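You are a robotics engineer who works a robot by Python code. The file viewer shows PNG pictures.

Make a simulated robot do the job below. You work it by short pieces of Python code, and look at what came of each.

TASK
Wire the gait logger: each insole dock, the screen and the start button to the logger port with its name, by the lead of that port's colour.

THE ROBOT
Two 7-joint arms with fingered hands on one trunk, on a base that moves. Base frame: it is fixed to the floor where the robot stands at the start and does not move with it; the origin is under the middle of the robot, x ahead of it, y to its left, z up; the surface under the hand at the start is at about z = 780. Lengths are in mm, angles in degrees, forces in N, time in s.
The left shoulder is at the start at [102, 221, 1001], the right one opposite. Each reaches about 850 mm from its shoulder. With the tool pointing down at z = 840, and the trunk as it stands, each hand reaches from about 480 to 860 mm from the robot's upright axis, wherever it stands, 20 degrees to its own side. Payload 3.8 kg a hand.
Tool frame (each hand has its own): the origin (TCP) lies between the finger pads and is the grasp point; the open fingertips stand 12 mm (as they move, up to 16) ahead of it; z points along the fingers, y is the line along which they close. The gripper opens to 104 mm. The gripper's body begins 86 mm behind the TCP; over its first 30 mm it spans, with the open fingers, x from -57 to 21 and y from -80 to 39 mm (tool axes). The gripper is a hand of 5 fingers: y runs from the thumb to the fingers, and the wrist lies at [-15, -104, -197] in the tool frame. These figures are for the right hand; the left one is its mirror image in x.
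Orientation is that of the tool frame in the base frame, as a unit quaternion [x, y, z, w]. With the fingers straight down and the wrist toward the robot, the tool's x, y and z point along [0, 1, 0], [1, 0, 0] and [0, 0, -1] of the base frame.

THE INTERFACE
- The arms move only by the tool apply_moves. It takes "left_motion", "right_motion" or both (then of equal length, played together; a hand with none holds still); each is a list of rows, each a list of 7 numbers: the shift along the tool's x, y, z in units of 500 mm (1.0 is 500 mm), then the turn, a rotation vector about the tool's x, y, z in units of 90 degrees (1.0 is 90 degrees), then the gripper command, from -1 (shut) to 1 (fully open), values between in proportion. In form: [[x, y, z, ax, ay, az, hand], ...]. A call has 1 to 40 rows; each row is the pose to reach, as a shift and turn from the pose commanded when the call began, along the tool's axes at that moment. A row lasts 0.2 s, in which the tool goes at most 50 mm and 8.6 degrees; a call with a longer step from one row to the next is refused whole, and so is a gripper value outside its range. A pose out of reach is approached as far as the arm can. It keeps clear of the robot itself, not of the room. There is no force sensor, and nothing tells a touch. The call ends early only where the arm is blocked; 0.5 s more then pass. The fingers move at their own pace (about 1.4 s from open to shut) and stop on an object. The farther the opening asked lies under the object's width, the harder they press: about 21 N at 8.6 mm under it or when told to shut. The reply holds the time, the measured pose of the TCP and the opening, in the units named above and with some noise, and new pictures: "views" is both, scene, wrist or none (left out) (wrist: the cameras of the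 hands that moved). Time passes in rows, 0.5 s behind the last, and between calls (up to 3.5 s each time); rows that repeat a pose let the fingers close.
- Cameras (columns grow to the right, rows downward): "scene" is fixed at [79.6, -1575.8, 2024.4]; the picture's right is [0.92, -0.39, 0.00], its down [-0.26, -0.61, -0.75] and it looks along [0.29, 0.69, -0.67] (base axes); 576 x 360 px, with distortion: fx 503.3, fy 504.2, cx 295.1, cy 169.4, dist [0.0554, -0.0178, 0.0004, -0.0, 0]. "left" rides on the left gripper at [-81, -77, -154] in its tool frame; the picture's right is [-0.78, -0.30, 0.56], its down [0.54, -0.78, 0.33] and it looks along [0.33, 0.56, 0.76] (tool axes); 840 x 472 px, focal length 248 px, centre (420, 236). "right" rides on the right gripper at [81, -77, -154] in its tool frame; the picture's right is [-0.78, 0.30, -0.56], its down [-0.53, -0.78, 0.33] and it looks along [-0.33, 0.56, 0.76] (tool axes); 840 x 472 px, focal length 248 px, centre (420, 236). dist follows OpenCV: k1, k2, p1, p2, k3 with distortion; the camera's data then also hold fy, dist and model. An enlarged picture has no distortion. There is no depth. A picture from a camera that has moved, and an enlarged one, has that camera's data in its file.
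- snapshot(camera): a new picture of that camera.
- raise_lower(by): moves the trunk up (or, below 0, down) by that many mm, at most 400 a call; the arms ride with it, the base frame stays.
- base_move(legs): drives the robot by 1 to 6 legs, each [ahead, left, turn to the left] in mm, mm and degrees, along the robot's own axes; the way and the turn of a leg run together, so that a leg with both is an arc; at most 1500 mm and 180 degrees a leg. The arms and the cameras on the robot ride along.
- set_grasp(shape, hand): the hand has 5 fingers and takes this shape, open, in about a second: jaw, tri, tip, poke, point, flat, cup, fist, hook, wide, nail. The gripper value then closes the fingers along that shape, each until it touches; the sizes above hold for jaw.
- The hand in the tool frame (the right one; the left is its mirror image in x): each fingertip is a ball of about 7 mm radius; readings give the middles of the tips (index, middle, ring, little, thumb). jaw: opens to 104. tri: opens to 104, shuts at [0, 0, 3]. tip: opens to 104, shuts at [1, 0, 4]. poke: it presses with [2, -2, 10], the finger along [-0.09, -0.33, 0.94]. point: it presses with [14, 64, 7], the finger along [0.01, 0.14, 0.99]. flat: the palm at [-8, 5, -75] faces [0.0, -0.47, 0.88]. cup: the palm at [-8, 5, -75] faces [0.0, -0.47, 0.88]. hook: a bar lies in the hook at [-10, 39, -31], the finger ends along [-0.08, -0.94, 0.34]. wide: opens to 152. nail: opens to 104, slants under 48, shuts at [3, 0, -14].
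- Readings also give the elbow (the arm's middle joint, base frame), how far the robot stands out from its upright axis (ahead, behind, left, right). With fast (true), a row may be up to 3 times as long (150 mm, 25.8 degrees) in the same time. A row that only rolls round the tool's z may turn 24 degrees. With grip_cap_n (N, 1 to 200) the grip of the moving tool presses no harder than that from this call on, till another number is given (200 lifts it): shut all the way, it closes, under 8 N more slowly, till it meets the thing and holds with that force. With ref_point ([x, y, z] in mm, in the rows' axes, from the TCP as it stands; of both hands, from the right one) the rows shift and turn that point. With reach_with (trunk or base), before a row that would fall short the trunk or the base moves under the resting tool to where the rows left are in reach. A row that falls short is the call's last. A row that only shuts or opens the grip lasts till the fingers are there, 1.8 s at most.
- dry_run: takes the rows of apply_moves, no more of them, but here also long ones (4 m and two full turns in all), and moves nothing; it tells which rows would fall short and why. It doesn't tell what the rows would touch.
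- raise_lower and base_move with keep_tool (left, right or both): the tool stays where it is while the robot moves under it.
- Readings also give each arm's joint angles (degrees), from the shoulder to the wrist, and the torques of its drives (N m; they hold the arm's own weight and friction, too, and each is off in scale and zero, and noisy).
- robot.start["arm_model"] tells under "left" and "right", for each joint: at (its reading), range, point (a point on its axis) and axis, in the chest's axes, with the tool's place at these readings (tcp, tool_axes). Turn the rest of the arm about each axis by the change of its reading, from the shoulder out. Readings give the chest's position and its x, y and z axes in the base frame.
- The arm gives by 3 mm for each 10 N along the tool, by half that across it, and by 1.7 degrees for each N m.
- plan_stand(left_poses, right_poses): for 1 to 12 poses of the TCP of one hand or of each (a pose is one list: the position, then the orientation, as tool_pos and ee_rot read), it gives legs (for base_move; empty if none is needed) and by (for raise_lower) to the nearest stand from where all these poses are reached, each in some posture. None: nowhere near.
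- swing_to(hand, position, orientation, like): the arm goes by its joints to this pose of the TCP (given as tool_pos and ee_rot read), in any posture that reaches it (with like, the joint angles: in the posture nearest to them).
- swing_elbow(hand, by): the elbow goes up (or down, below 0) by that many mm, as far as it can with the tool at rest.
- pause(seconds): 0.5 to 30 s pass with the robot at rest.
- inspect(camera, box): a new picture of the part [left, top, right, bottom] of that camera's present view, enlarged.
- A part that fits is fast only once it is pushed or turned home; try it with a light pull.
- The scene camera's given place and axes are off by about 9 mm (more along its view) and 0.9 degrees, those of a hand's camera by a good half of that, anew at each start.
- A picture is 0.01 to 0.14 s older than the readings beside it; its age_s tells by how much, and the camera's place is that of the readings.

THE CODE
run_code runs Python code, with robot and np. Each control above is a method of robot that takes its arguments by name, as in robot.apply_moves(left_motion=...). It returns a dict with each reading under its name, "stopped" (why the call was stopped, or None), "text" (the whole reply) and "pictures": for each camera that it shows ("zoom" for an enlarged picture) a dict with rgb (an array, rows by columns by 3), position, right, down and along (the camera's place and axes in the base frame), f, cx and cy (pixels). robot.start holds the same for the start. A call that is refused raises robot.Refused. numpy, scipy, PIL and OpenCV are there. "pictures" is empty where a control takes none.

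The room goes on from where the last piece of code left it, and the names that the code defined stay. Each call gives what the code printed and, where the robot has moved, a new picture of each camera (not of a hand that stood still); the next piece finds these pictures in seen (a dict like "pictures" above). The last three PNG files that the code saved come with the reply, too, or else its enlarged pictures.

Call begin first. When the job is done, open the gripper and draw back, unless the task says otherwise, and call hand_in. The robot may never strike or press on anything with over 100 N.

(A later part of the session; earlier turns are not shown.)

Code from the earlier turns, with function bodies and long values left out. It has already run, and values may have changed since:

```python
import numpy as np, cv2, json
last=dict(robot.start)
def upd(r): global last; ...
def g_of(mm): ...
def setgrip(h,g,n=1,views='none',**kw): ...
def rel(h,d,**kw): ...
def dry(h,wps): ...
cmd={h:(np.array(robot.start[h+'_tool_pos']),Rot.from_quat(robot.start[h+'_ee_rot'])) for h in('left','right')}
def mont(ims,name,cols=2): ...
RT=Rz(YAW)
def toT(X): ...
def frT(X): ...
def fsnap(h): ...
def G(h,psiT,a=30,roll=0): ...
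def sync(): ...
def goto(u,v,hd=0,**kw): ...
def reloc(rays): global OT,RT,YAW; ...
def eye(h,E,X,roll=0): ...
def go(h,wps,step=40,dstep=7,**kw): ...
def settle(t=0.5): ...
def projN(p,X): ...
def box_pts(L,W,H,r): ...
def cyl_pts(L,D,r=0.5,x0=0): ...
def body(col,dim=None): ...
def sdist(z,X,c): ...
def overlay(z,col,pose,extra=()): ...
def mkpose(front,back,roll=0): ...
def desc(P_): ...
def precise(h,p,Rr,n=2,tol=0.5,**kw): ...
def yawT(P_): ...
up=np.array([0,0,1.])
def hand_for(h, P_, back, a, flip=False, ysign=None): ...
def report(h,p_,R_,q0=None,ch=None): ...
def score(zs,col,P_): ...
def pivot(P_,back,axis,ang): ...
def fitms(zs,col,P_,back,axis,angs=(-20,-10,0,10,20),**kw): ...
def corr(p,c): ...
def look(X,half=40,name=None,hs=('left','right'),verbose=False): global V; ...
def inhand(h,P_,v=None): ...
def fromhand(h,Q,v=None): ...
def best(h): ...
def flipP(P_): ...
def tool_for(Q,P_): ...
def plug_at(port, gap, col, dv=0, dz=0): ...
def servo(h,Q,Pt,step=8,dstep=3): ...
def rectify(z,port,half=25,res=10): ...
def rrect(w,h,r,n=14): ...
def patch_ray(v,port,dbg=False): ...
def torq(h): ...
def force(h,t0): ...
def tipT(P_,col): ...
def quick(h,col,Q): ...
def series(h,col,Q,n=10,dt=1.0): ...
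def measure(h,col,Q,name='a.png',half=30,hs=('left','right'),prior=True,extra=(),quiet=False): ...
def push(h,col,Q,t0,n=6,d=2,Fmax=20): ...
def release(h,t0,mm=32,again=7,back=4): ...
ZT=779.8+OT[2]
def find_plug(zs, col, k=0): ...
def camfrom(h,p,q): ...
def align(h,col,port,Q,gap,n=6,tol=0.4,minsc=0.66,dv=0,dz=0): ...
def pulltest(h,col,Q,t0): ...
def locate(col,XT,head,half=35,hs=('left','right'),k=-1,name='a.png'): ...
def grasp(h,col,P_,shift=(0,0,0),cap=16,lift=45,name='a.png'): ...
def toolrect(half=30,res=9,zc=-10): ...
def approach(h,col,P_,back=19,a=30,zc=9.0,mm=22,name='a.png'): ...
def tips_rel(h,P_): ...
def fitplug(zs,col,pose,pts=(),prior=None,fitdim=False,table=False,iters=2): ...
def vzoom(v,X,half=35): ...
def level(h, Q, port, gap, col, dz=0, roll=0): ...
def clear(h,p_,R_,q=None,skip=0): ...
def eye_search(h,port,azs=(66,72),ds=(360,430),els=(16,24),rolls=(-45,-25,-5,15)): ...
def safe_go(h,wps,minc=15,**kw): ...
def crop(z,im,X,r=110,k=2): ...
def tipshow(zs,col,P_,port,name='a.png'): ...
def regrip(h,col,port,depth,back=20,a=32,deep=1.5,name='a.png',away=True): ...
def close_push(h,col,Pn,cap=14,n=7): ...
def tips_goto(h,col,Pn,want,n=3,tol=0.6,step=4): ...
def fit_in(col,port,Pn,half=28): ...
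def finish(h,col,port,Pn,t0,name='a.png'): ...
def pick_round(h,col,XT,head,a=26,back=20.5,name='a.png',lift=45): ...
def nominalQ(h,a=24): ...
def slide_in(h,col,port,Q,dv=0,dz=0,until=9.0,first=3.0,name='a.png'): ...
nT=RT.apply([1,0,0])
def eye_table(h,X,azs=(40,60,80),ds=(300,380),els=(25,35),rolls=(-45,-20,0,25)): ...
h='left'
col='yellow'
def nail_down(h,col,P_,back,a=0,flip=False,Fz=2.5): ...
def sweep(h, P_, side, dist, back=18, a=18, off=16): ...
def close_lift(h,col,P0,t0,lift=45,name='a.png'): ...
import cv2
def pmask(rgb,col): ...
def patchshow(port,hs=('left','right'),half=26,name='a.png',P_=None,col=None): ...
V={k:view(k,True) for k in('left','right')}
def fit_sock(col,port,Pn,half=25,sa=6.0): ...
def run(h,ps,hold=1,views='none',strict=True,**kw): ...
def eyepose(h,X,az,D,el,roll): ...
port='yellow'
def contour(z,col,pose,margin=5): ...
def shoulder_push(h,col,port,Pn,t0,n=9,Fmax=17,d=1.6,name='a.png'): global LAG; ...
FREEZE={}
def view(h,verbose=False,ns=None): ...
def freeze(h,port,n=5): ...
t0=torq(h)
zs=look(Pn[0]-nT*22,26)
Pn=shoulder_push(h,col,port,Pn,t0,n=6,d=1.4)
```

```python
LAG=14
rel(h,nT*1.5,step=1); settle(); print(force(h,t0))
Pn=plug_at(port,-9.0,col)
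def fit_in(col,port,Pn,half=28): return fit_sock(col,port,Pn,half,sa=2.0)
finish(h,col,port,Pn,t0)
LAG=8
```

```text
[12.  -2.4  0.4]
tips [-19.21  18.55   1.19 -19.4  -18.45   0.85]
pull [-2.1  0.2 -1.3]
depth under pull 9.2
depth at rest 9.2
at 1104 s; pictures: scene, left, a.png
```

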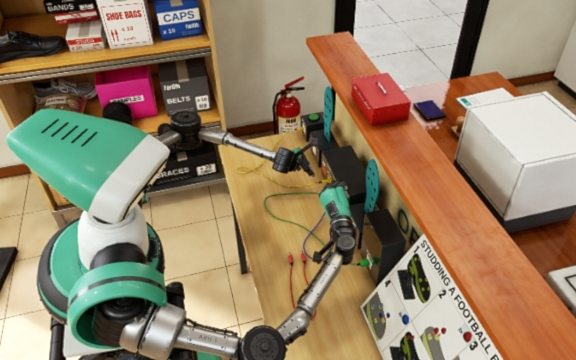

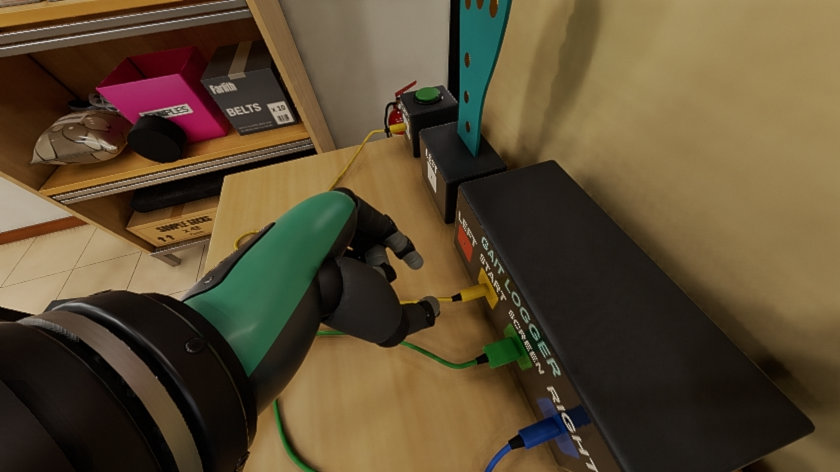

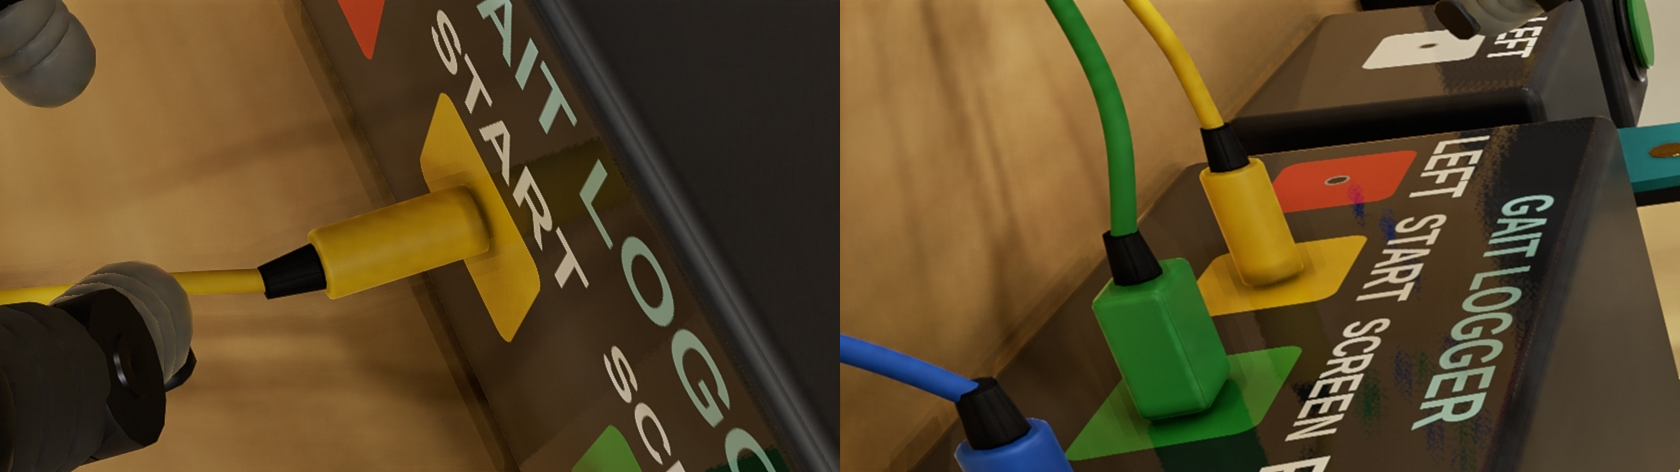

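```python
FREEZE.clear(); FOCUS=[]
safe_go('right',[(frT([-200,-400,1000]),None)],step=30,dstep=6)
EL=eyepose('left',[-200,-335,790],70,380,35,25); print(toT(EL[0]))
safe_go('left',[(frT([-130,-58,960]),None),EL],step=30,dstep=6,minc=10)
h='right'; col='red'
wps=[(frT([-215,-420,960]),G(h,70,26)),(frT([-212,-372,895]),G(h,83,26))]
print(dry(h,wps)); safe_go(h,wps,step=30,dstep=6); settle()
zs=look(frT([-190,-335,786]),60,'c.png')
PR1=locate('red',[-173,-338],83,half=30,k=1,name='a.png')
PR2=locate('red',[-212,-335],83,half=30,k=1,name='b.png')
```

```text
path clearance 62
[-151.92 -107.4   915.1 ]
path clearance 73
every row is in reach
right fingertips at the last pose, as now bent (base frame): [[457.0, -717.0, 890.0], [427.0, -741.0, 932.0], [419.0, -758.0, 932.0], [415.0, -770.0, 934.0], [419.0, -708.0, 891.0]]
path clearance 84
front [-170.92 -311.43  785.7 ] yaw 83.1 pitch 0.1 roll -0.0 0.8278078159672964 [2, 1]
front [-193.23 -316.56  785.74] yaw 34.3 pitch 0.1 roll 0.1 0.1569531409499837 [1, 1]
at 1117 s; pictures: scene, right, left, c.png, a.png, b.png
```

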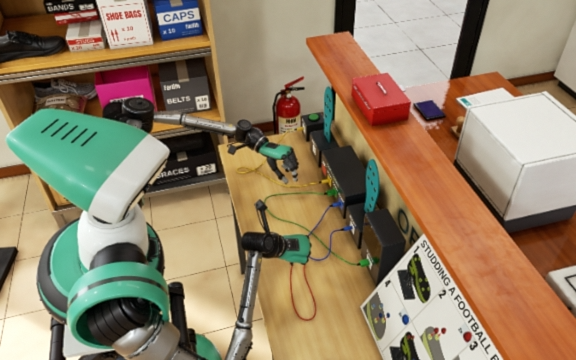

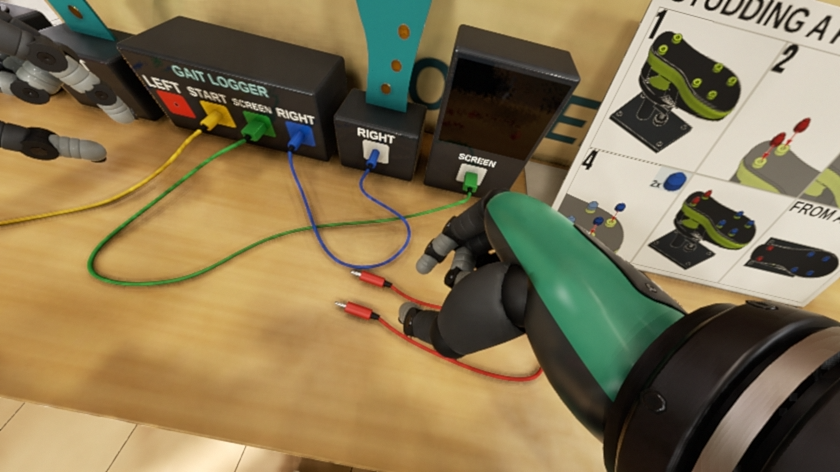

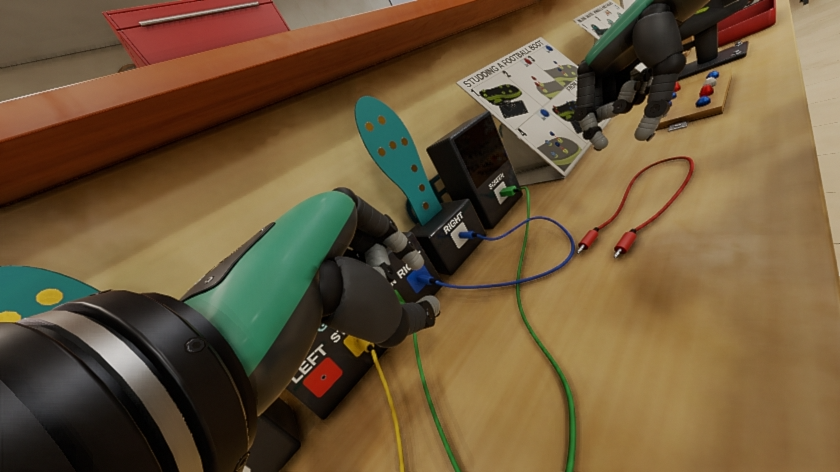

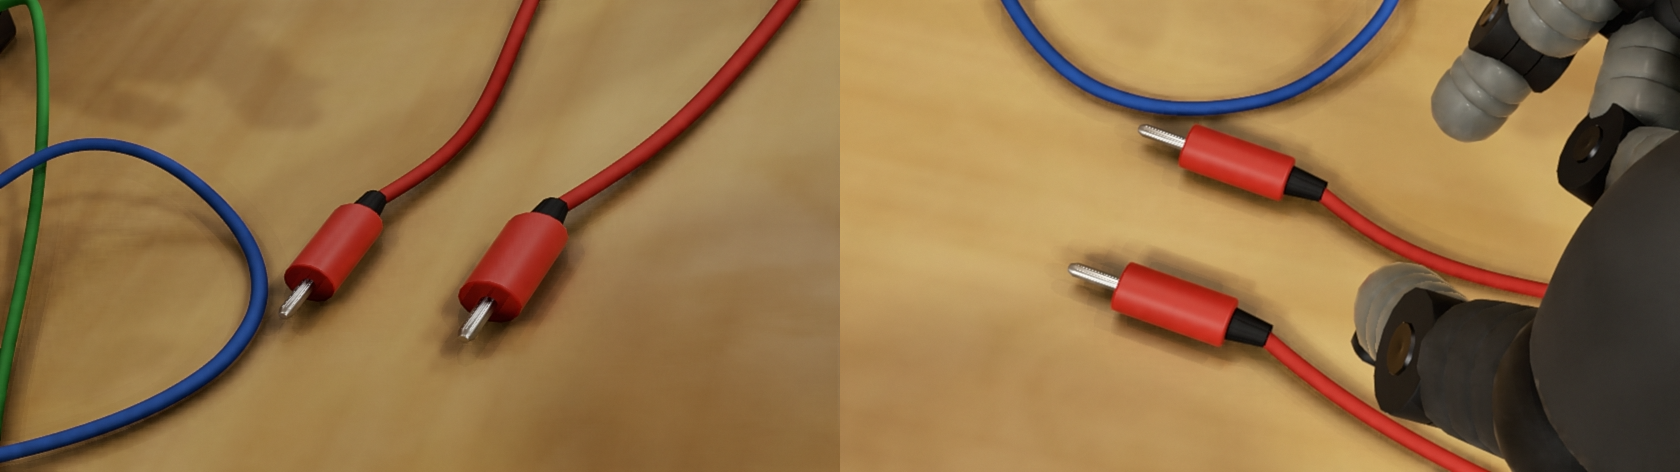

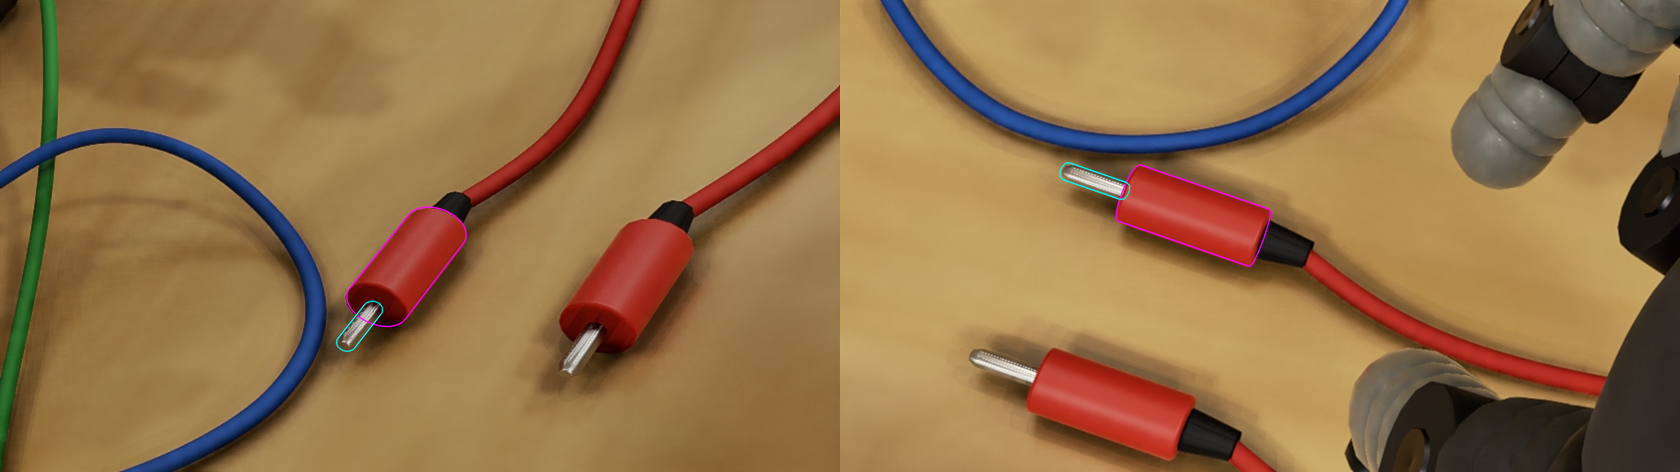

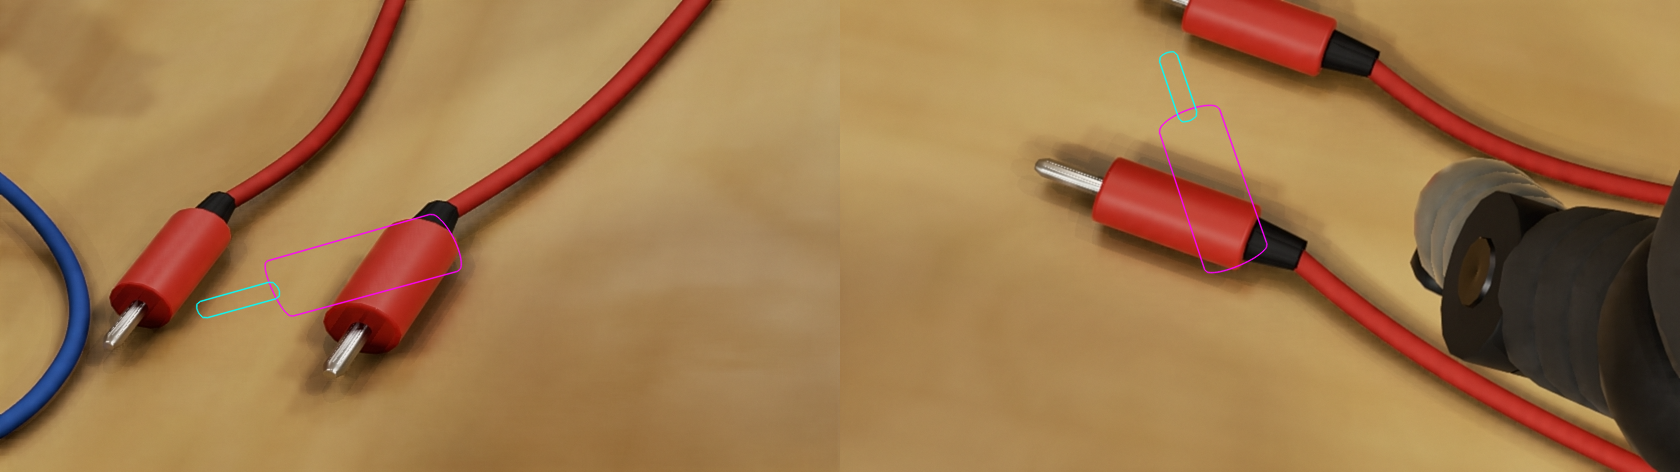

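```python
def locate2(col,frontT,head,half=30,name='a.png',mask=False):
    d=RT.apply([np.cos(np.radians(head)),np.sin(np.radians(head)),0]); f=frT([frontT[0],frontT[1],ZT+6])
    zs=look(f-d*14,half); P_=mkpose(f,f-d*28)
    for i in range(2): P_=fitplug(zs,col,P_,iters=3,table=True)
    print(desc(P_),score(zs,col,P_),[V[k]['nports'] for k in V])
    if name: mont([overlay(z,col,P_) for z in zs]+([np.dstack([pmask(z['rgb'],col)*255]*3).astype(np.uint8) for z in zs] if mask else []),name)
    return P_
PR2=locate2('red',[-208,-305],82,mask=True)
```

```text
front [-209.93 -306.64  785.67] yaw 83.2 pitch -0.1 roll -0.0 0.8584997873793625 [2, 1]
at 1117 s; pictures: a.png
```

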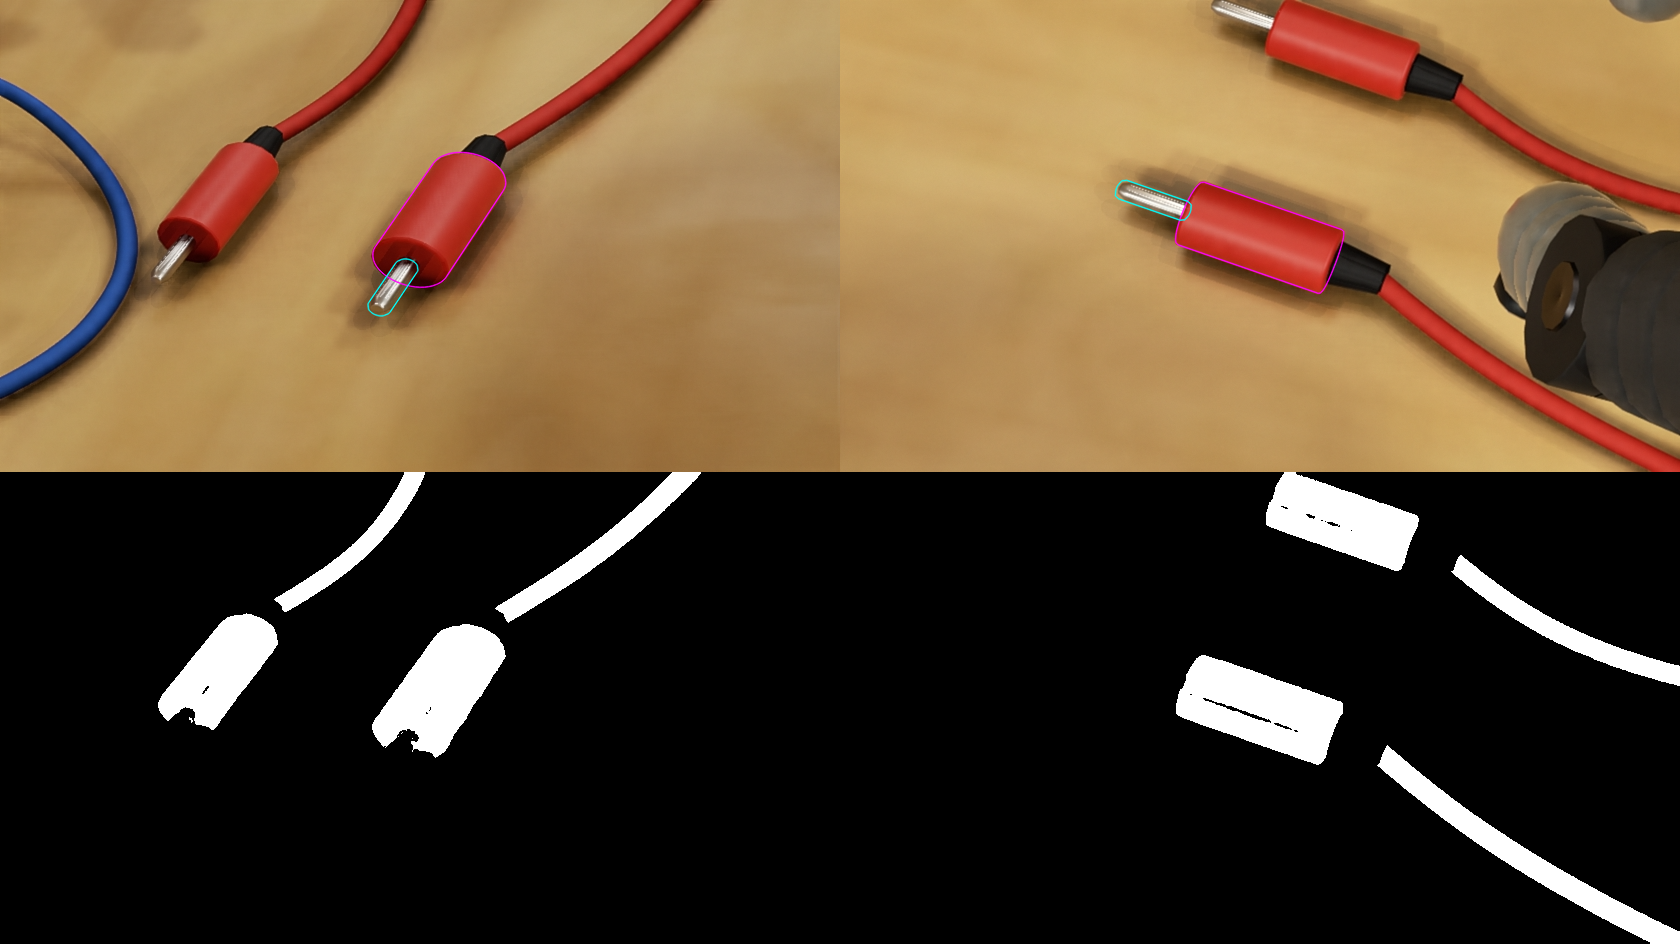

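```python
_pm1=pmask
def pmask(rgb,col):
    if col!='red': return _pm1(rgb,col)
    a=cv2.GaussianBlur(rgb,(0,0),0.7).astype(float); R_,G_,B_=a[...,0],a[...,1],a[...,2]
    return (R_>36)&(((G_<0.47*R_)&(G_-B_<0.17*R_))|((G_<0.6*R_)&(G_-B_<0.08*R_)&(R_>120)))
upd(robot.set_grasp(shape='poke',hand=h)); print(last[h+'_fingertips'])
sweep(h,PR2,-1,24,back=17,off=18)
upd(robot.set_grasp(shape='nail',hand=h)); setgrip(h,g_of(21),n=2)
go(h,[(frT([-237,-362,890]),G(h,83,26))],step=25); settle()
P0=locate('red',[-236,-318],85,half=40,k=1,name='a.png')
```

```text
[[2.6, 2.0, 4.3], [-8.8, -2.7, -43.2], [-24.2, -6.9, -51.6], [-38.4, -8.4, -56.7], [13.7, 1.4, -36.2]]
precise right 1 [ 1.63 -1.36  0.63] [0.13 0.06 0.09]
8 [-0.1 -0.   0.3]
3 [-0.1  0.   0. ]
0 [-0.2 -0.4 -1. ]
[-0.1  0.6 -2.4]
front [-237.35 -301.88  785.6 ] yaw 94.6 pitch -0.2 roll -0.0 0.7270130226313926 [1, 1]
at 1138 s; pictures: scene, right, a.png
```

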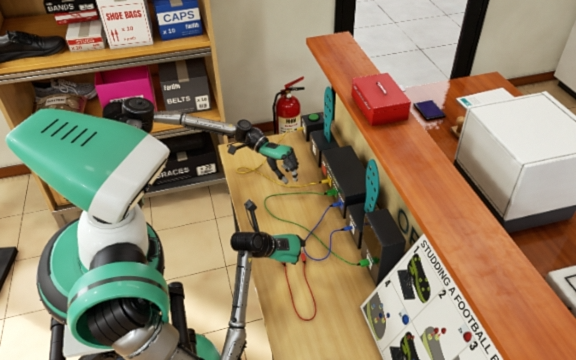

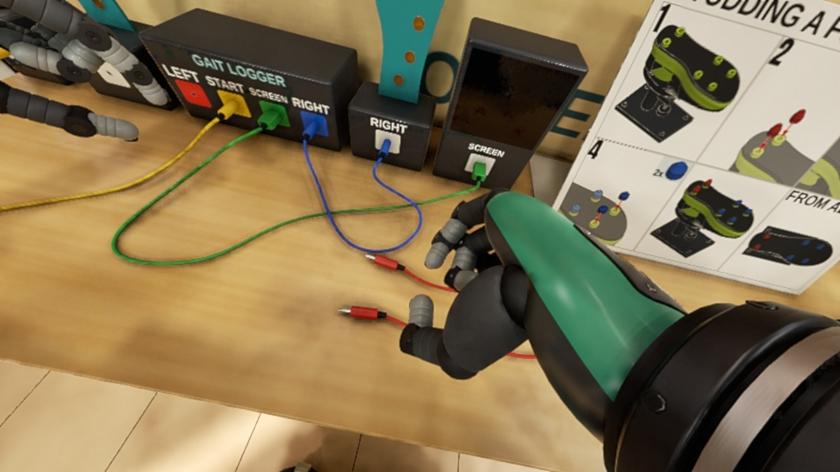

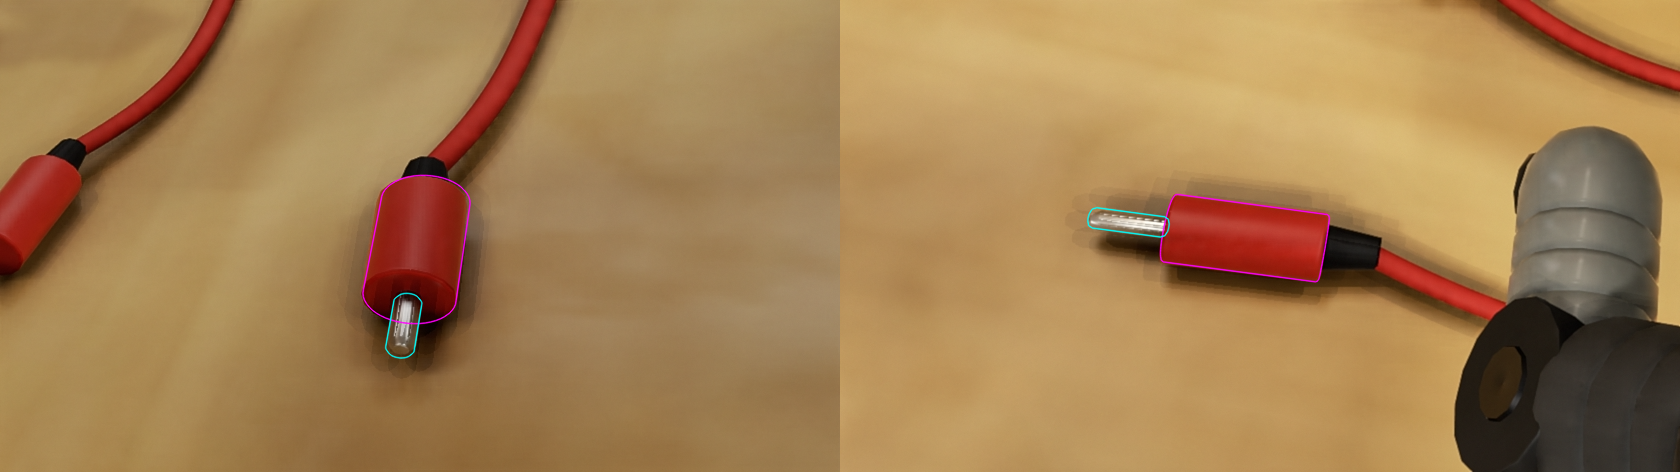

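```python
t0=nail_down(h,col,P0,21.0,a=26)
zs=look(P0[0]+P0[1].apply([-14,0,0]),36); Pn=fitplug(zs,col,P0); tr=tips_rel(h,Pn); print('before closing',tr.ravel(),desc(Pn))
mont([overlay(z,col,Pn) for z in zs],'a.png')
```

```text
precise right 1 [-0.16  0.46 -0.86] [ 0.17 -0.16 -0.13]
precise right 2 [ 0.14  0.9  -1.53] [ 0.3   0.18 -0.11]
9 F [-0.1 -0.2  0.2]
5 F [-0.1 -0.1  0.1]
3 F [ 0.   0.1 -0.1]
1.5 F [-0.2 -0.2  0.2]
0.3 F [ 0.   0.1 -0.2]
-0.9 F [ 0.2 -0.2 -2.4]
-2.1 F [ 0.   0.5 -4.9]
before closing [-20.43 -19.48   2.45 -19.07  15.99   2.7 ] front [-238.25 -300.68  788.23] yaw 96.1 pitch -0.2 roll 0.0
at 1154 s; pictures: scene, right, a.png
```

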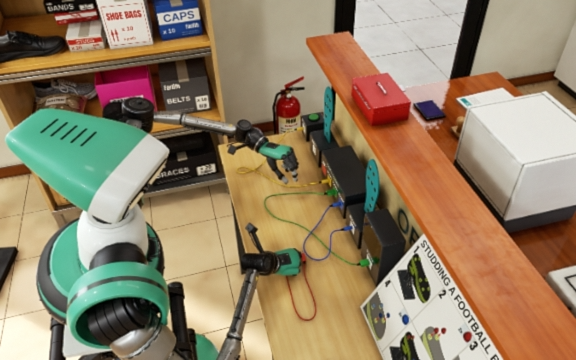

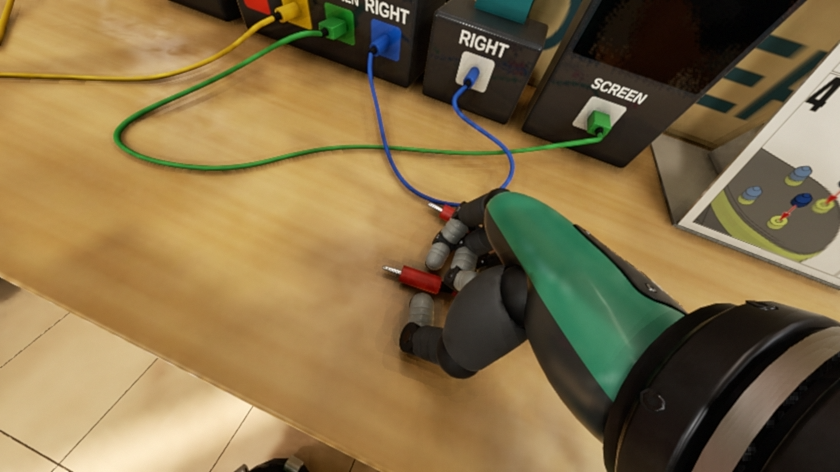

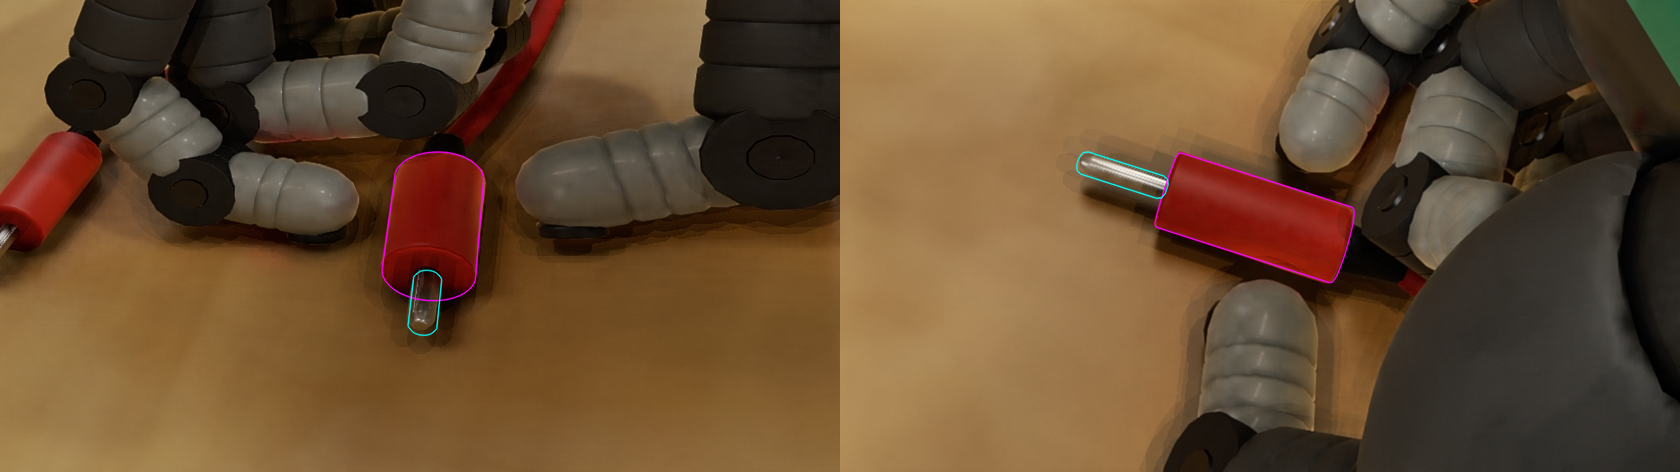

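```python
rel(h,up*0.5,step=1)
Q=close_lift(h,col,Pn,t0)
print(Q[0],nominalQ(h)[0])
```

```text
opening 8.5 [-0.1  0.5 -3.2]
lifted 6.8
tip [-240.78 -287.35  830.89]  yaw 96.5 pitch 0.9 roll 0.2 sc 0.71 [2, 2] hand [-0.5  1.5 -0.4] 5.6
tip [-240.62 -287.55  830.76]  yaw 97.0 pitch 0.7 roll 0.2 sc 0.71 [2, 2] hand [-0.3  0.2 -0. ] 5.6
[-18.9  -10.68   1.28 -19.53  11.38   2.6 ] [ 0.91 -0.04  0.42]
[19.56 -2.71 -3.8 ] [18.03 -0.5  -2.46]
at 1160 s; pictures: scene, right, a.png
```

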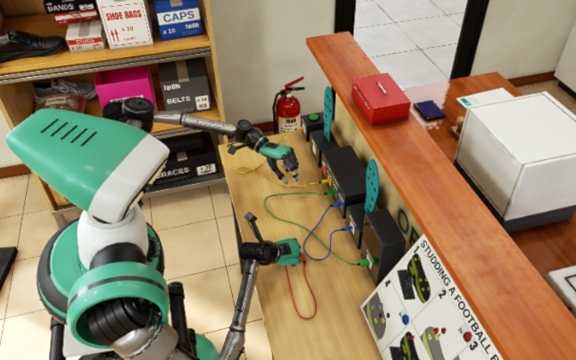

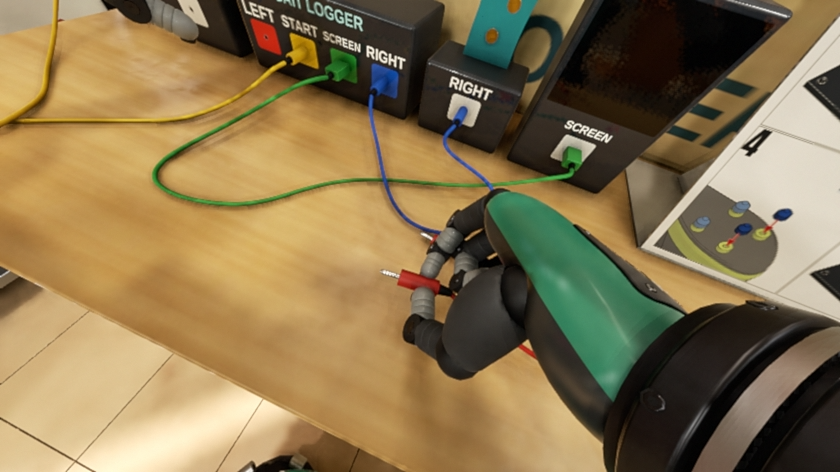

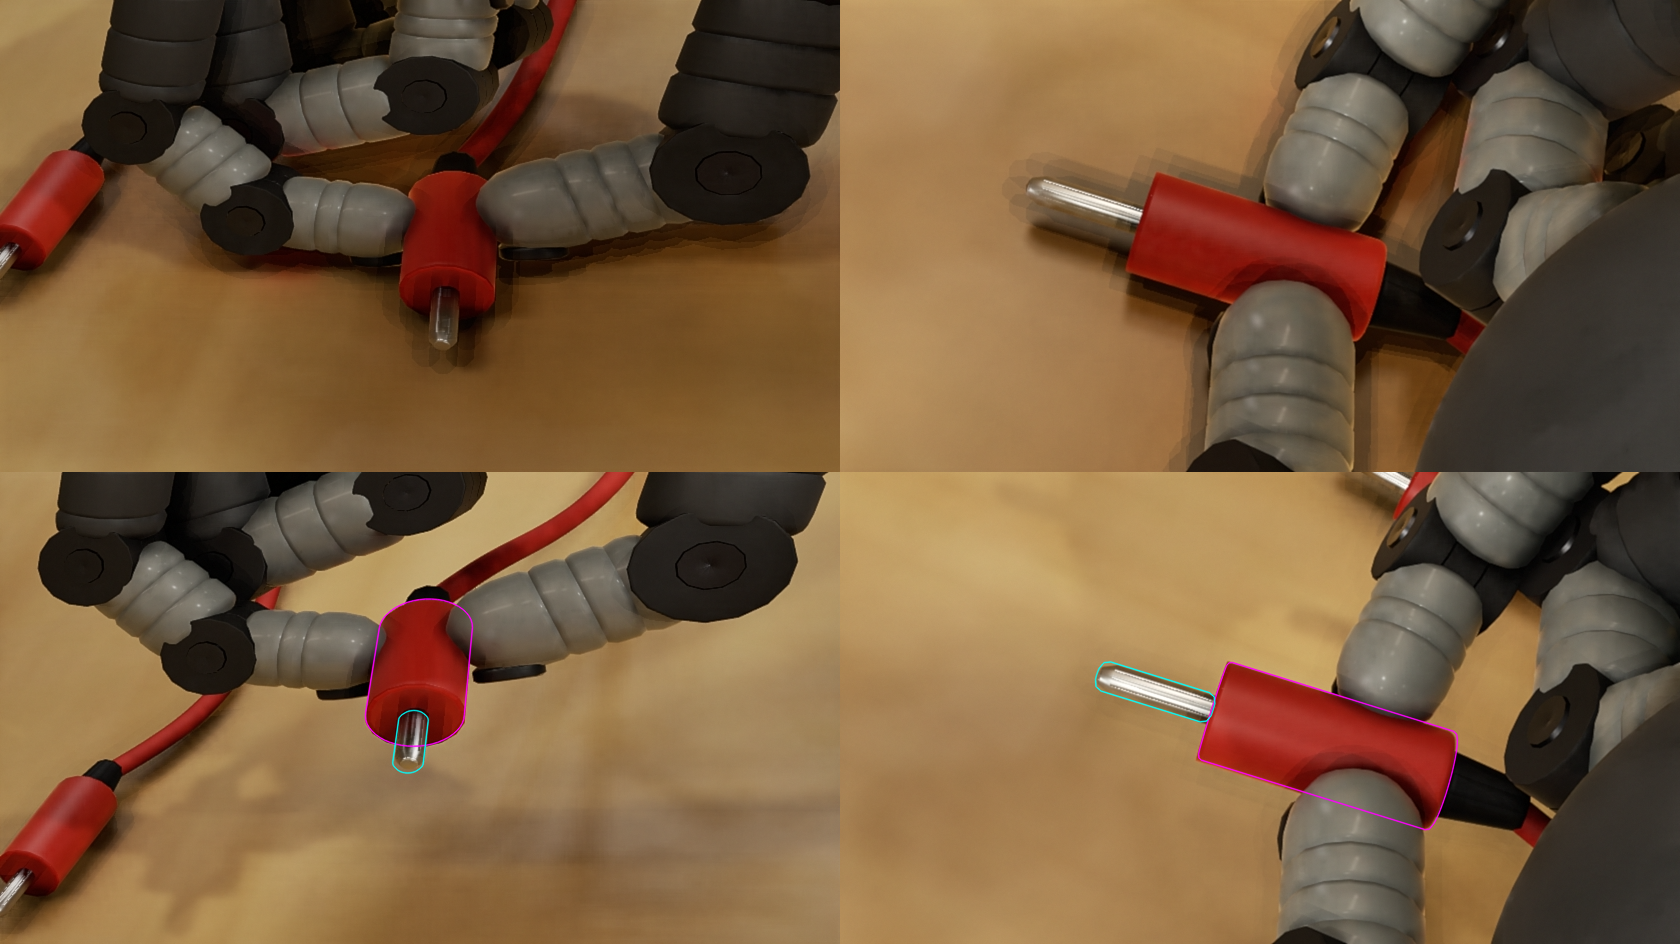

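```python
go(h,[(frT([-240,-290,860]),G(h,60,26))],step=12,dstep=4)
safe_go('left',[(cmd['left'][0]+up*50-nT*20,None)],step=25)
goto(-700,-80,keep_tool='right'); print(last[h+'_opening'],toT(cmd[h][0]),last[h+'_joint angles'])
go(h,[(frT([-240,-170,860]),G(h,50,26))],step=10,dstep=4); settle(); print(last[h+'_opening'],last[h+'_joint angles'])
```

```text
path clearance 107
base None (array([-696.65,  -86.53]), np.float64(0.19607223932738727))
5.2 [-239.61 -298.16  859.48] [5.6, 52.2, -9.6, 139.3, 23.7, -76.6, 81.9]
4.7 [26.7, 26.0, -41.7, 133.9, -5.5, -102.4, 93.0]
at 1173 s; pictures: scene, right, left
```

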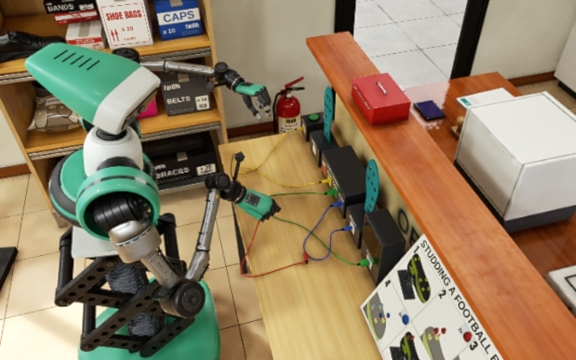

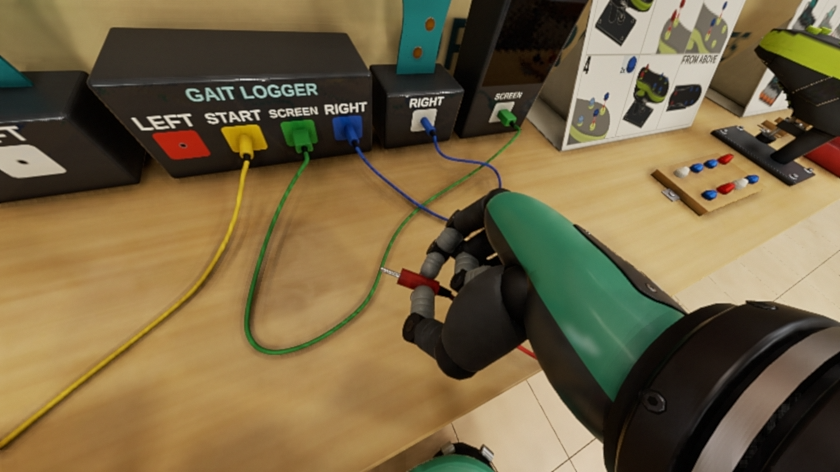

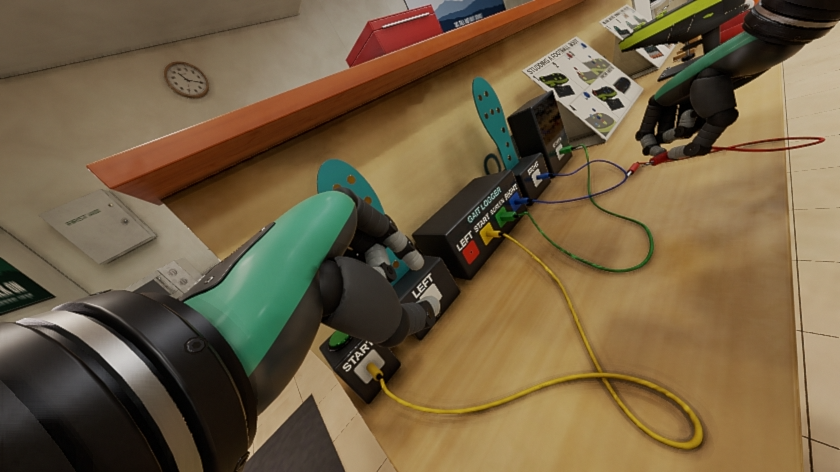

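```python
print(last['stands out'],toT(last['left_elbow']))
go(h,[(frT([-180,-120,865]),G(h,35,26))],step=10,dstep=4)
goto(-700,130,keep_tool='right'); print(last[h+'_opening'],toT(cmd[h][0]),last[h+'_joint angles'])
go(h,[(frT([-130,-40,865]),G(h,12,26))],step=10,dstep=4)
ims=[fsnap('left')['rgb'],fsnap('right')['rgb']]
goto(-700,320,keep_tool='right'); print(last[h+'_opening'],toT(cmd[h][0]),last[h+'_joint angles'])
go(h,[(frT([-105,0,860]),G(h,0,26))],step=10,dstep=4); settle(); print(last[h+'_opening'],last[h+'_joint angles'])
print(last['stands out'],toT(last['left_elbow']))
port='red'
EO=eye_search('left',port,azs=(66,72),ds=(400,440),els=(16,22),rolls=(-45,))
mont(ims,'a.png')
```

```text
[572.0, 337.0, 571.0, 401.0] [-599.12  419.83 1114.78]
base None (array([-698.16,  127.86]), np.float64(-0.003927760672612912))
4.7 [-179.61 -122.58  864.58] [21.4, 36.4, -17.2, 126.9, 6.0, -95.1, 90.6]
base stopped in leg 1: the robot was blocked (the scanner: something stands in an arm's way); the commanded pose is now the measured one (array([-696.68,  298.97]), np.float64(-0.6039277606726126))
4.6 [-130.3   -45.69  864.08] [30.6, 32.8, -14.7, 110.3, -1.7, -99.8, 98.1]
4.6 [40.4, 21.9, -23.1, 99.7, -13.0, -108.5, 107.2]
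[603.0, 339.0, 571.0, 392.0] [-597.7   810.47 1112.98]
(66, 400, 16, -45, 80, 48) [ -49.  216. 1002.]
(66, 400, 22, -45, 63, 46) [ -41.  198. 1023.]
(66, 440, 16, -45, 111, 56) [ -65.  251. 1013.]
(66, 440, 22, -45, 89, 53) [ -56.  232. 1038.]
(72, 400, 16, -45, 64, 41) [ -26.  219. 1002.]
(72, 400, 22, -45, 48, 39) [ -20.  200. 1023.]
(72, 440, 16, -45, 89, 49) [ -38.  255. 1013.]
(72, 440, 22, -45, 67, 46) [ -31.  235. 1038.]
at 1192 s; pictures: scene, right, left, a.png
```

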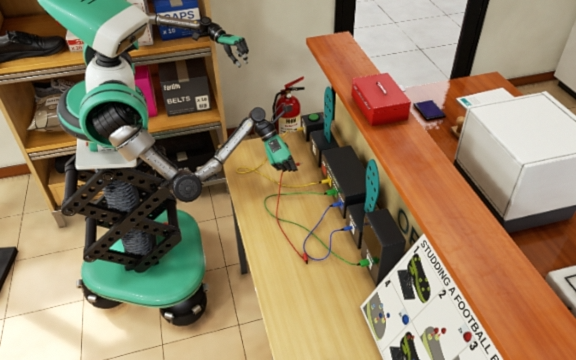

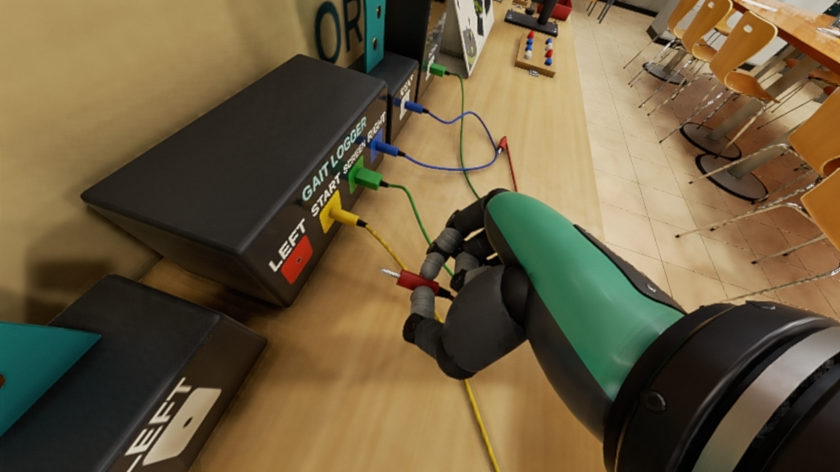

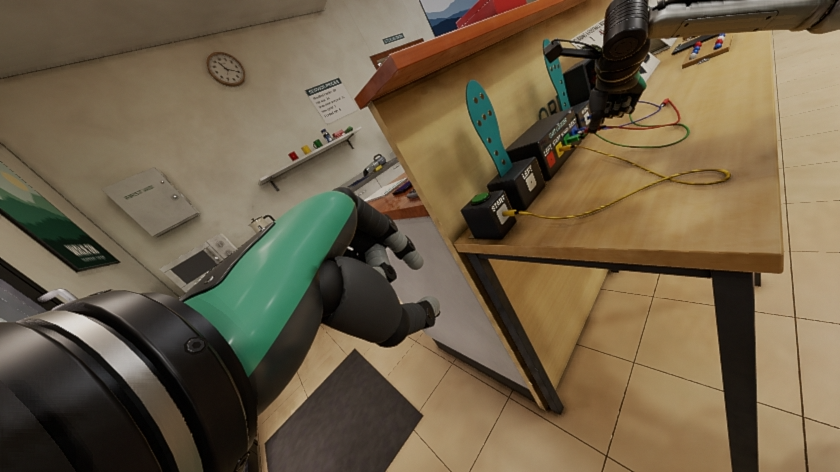

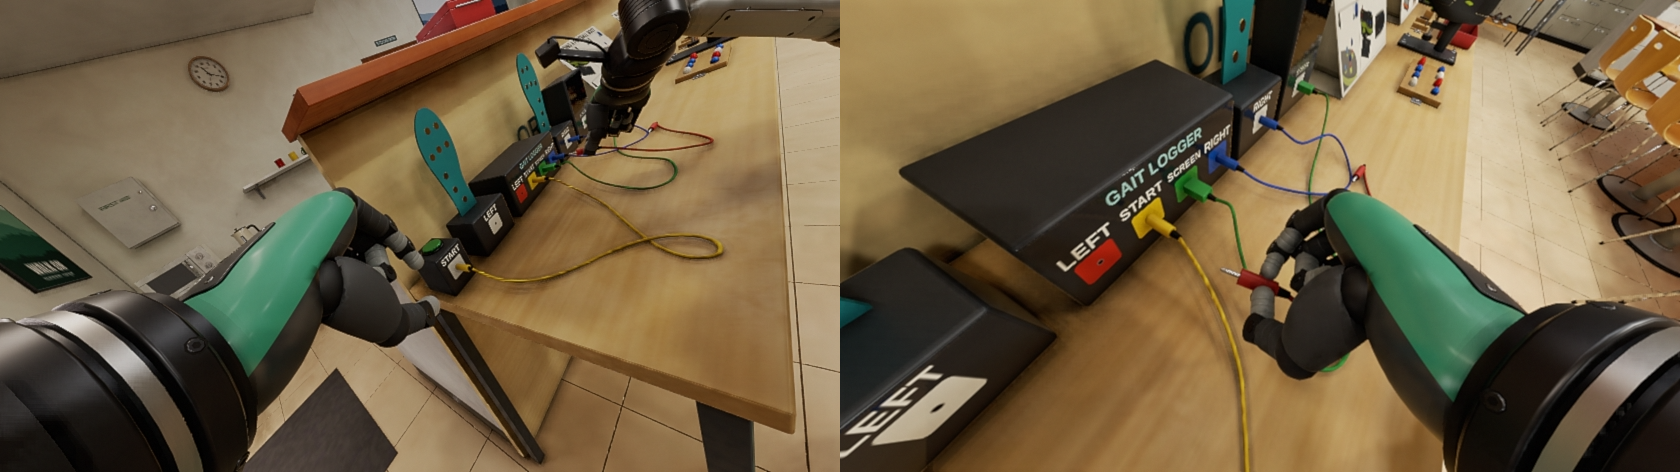

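```python
o=[o for o in EO if o[:4]==(72,440,16,-45)][0]
safe_go('left',[(frT([-150,420,1010]),None),(o[6],o[7])],step=25,dstep=5)
print(toT(last['left_elbow']),toT(last['right_elbow']))
print([ (j['range']) for j in robot.start['arm_model']['right']['joints']] if 'joints' in robot.start['arm_model']['right'] else robot.start['arm_model']['right'].keys())
zs=look(frT([-175,-320,790]),60,'a.png')
```

```text
path clearance 89
[-392.9   592.22  978.68] [-481.92  -23.16  899.28]
dict_keys(['at', 'range', 'point', 'axis', 'slides', 'tcp', 'tool_axes'])
at 1197 s; pictures: scene, left, a.png
```

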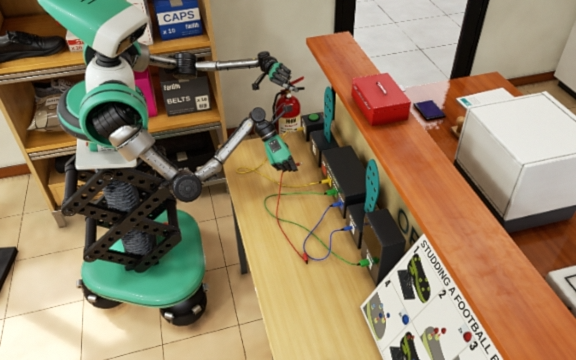

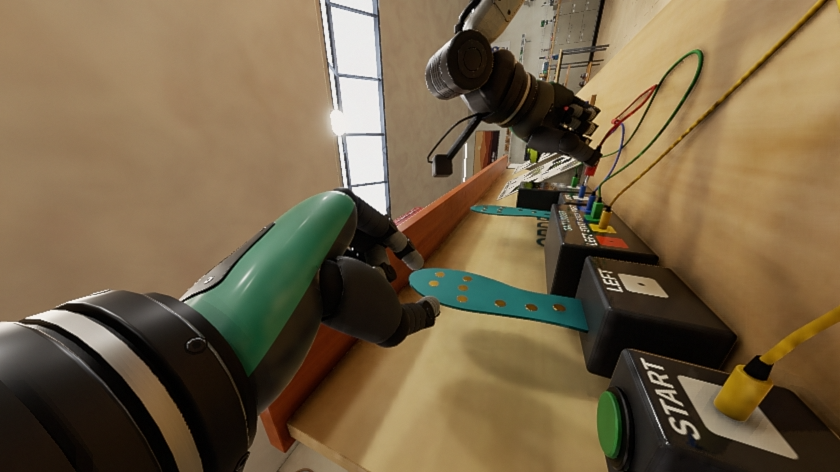

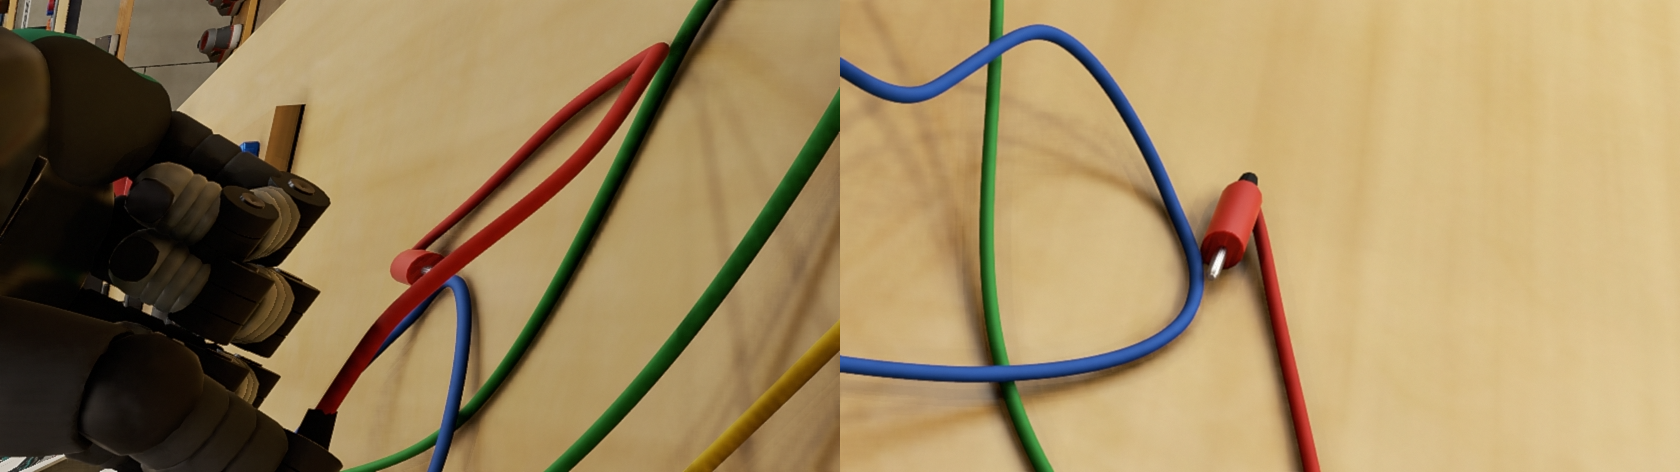

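```python
print(robot.start['arm_model']['right']['range'])
r=upd(robot.swing_elbow(hand='right',by=150)); sync(); print(r['stopped'],last[h+'_joint angles'],toT(last['right_elbow']),last[h+'_opening'])
FOCUS=[port]
go(h,[level(h,Q,port,35,col,14,-5)],step=8,dstep=3); settle()
for i in range(3): P_,Q,zs=measure(h,col,Q,half=45)
print(tips_rel(h,P_).ravel(),last[h+'_joint angles'])
```

```text
[[-66.0, 170.0], [-23.0, 147.0], [-147.0, 147.0], [2.0, 144.0], [-164.0, 164.0], [-115.0, 115.0], [-172.0, 172.0]]
None [77.0, 48.6, -76.3, 99.6, 32.3, -102.2, 143.5] [-443.41 -121.02 1043.28] 3.7
tip [-33.4   -1.67  13.65]  yaw -6.5 pitch 5.7 roll -4.2 sc 0.55 [1, 1] hand [0.7 0.3 2.6] 4.1
tip [-33.41  -1.86  13.75]  yaw -6.9 pitch 6.0 roll -4.1 sc 0.58 [1, 1] hand [ 0.   0.1 -0. ] 4.1
tip [-33.41  -1.91  13.68]  yaw -6.9 pitch 5.9 roll -4.1 sc 0.58 [1, 1] hand [-0.   0.   0.1] 4.1
[-18.55  -9.79   6.12 -20.85   9.31   6.98] [76.8, 38.2, -78.8, 82.7, 27.0, -99.7, 141.6]
at 1201 s; pictures: scene, right, a.png
```

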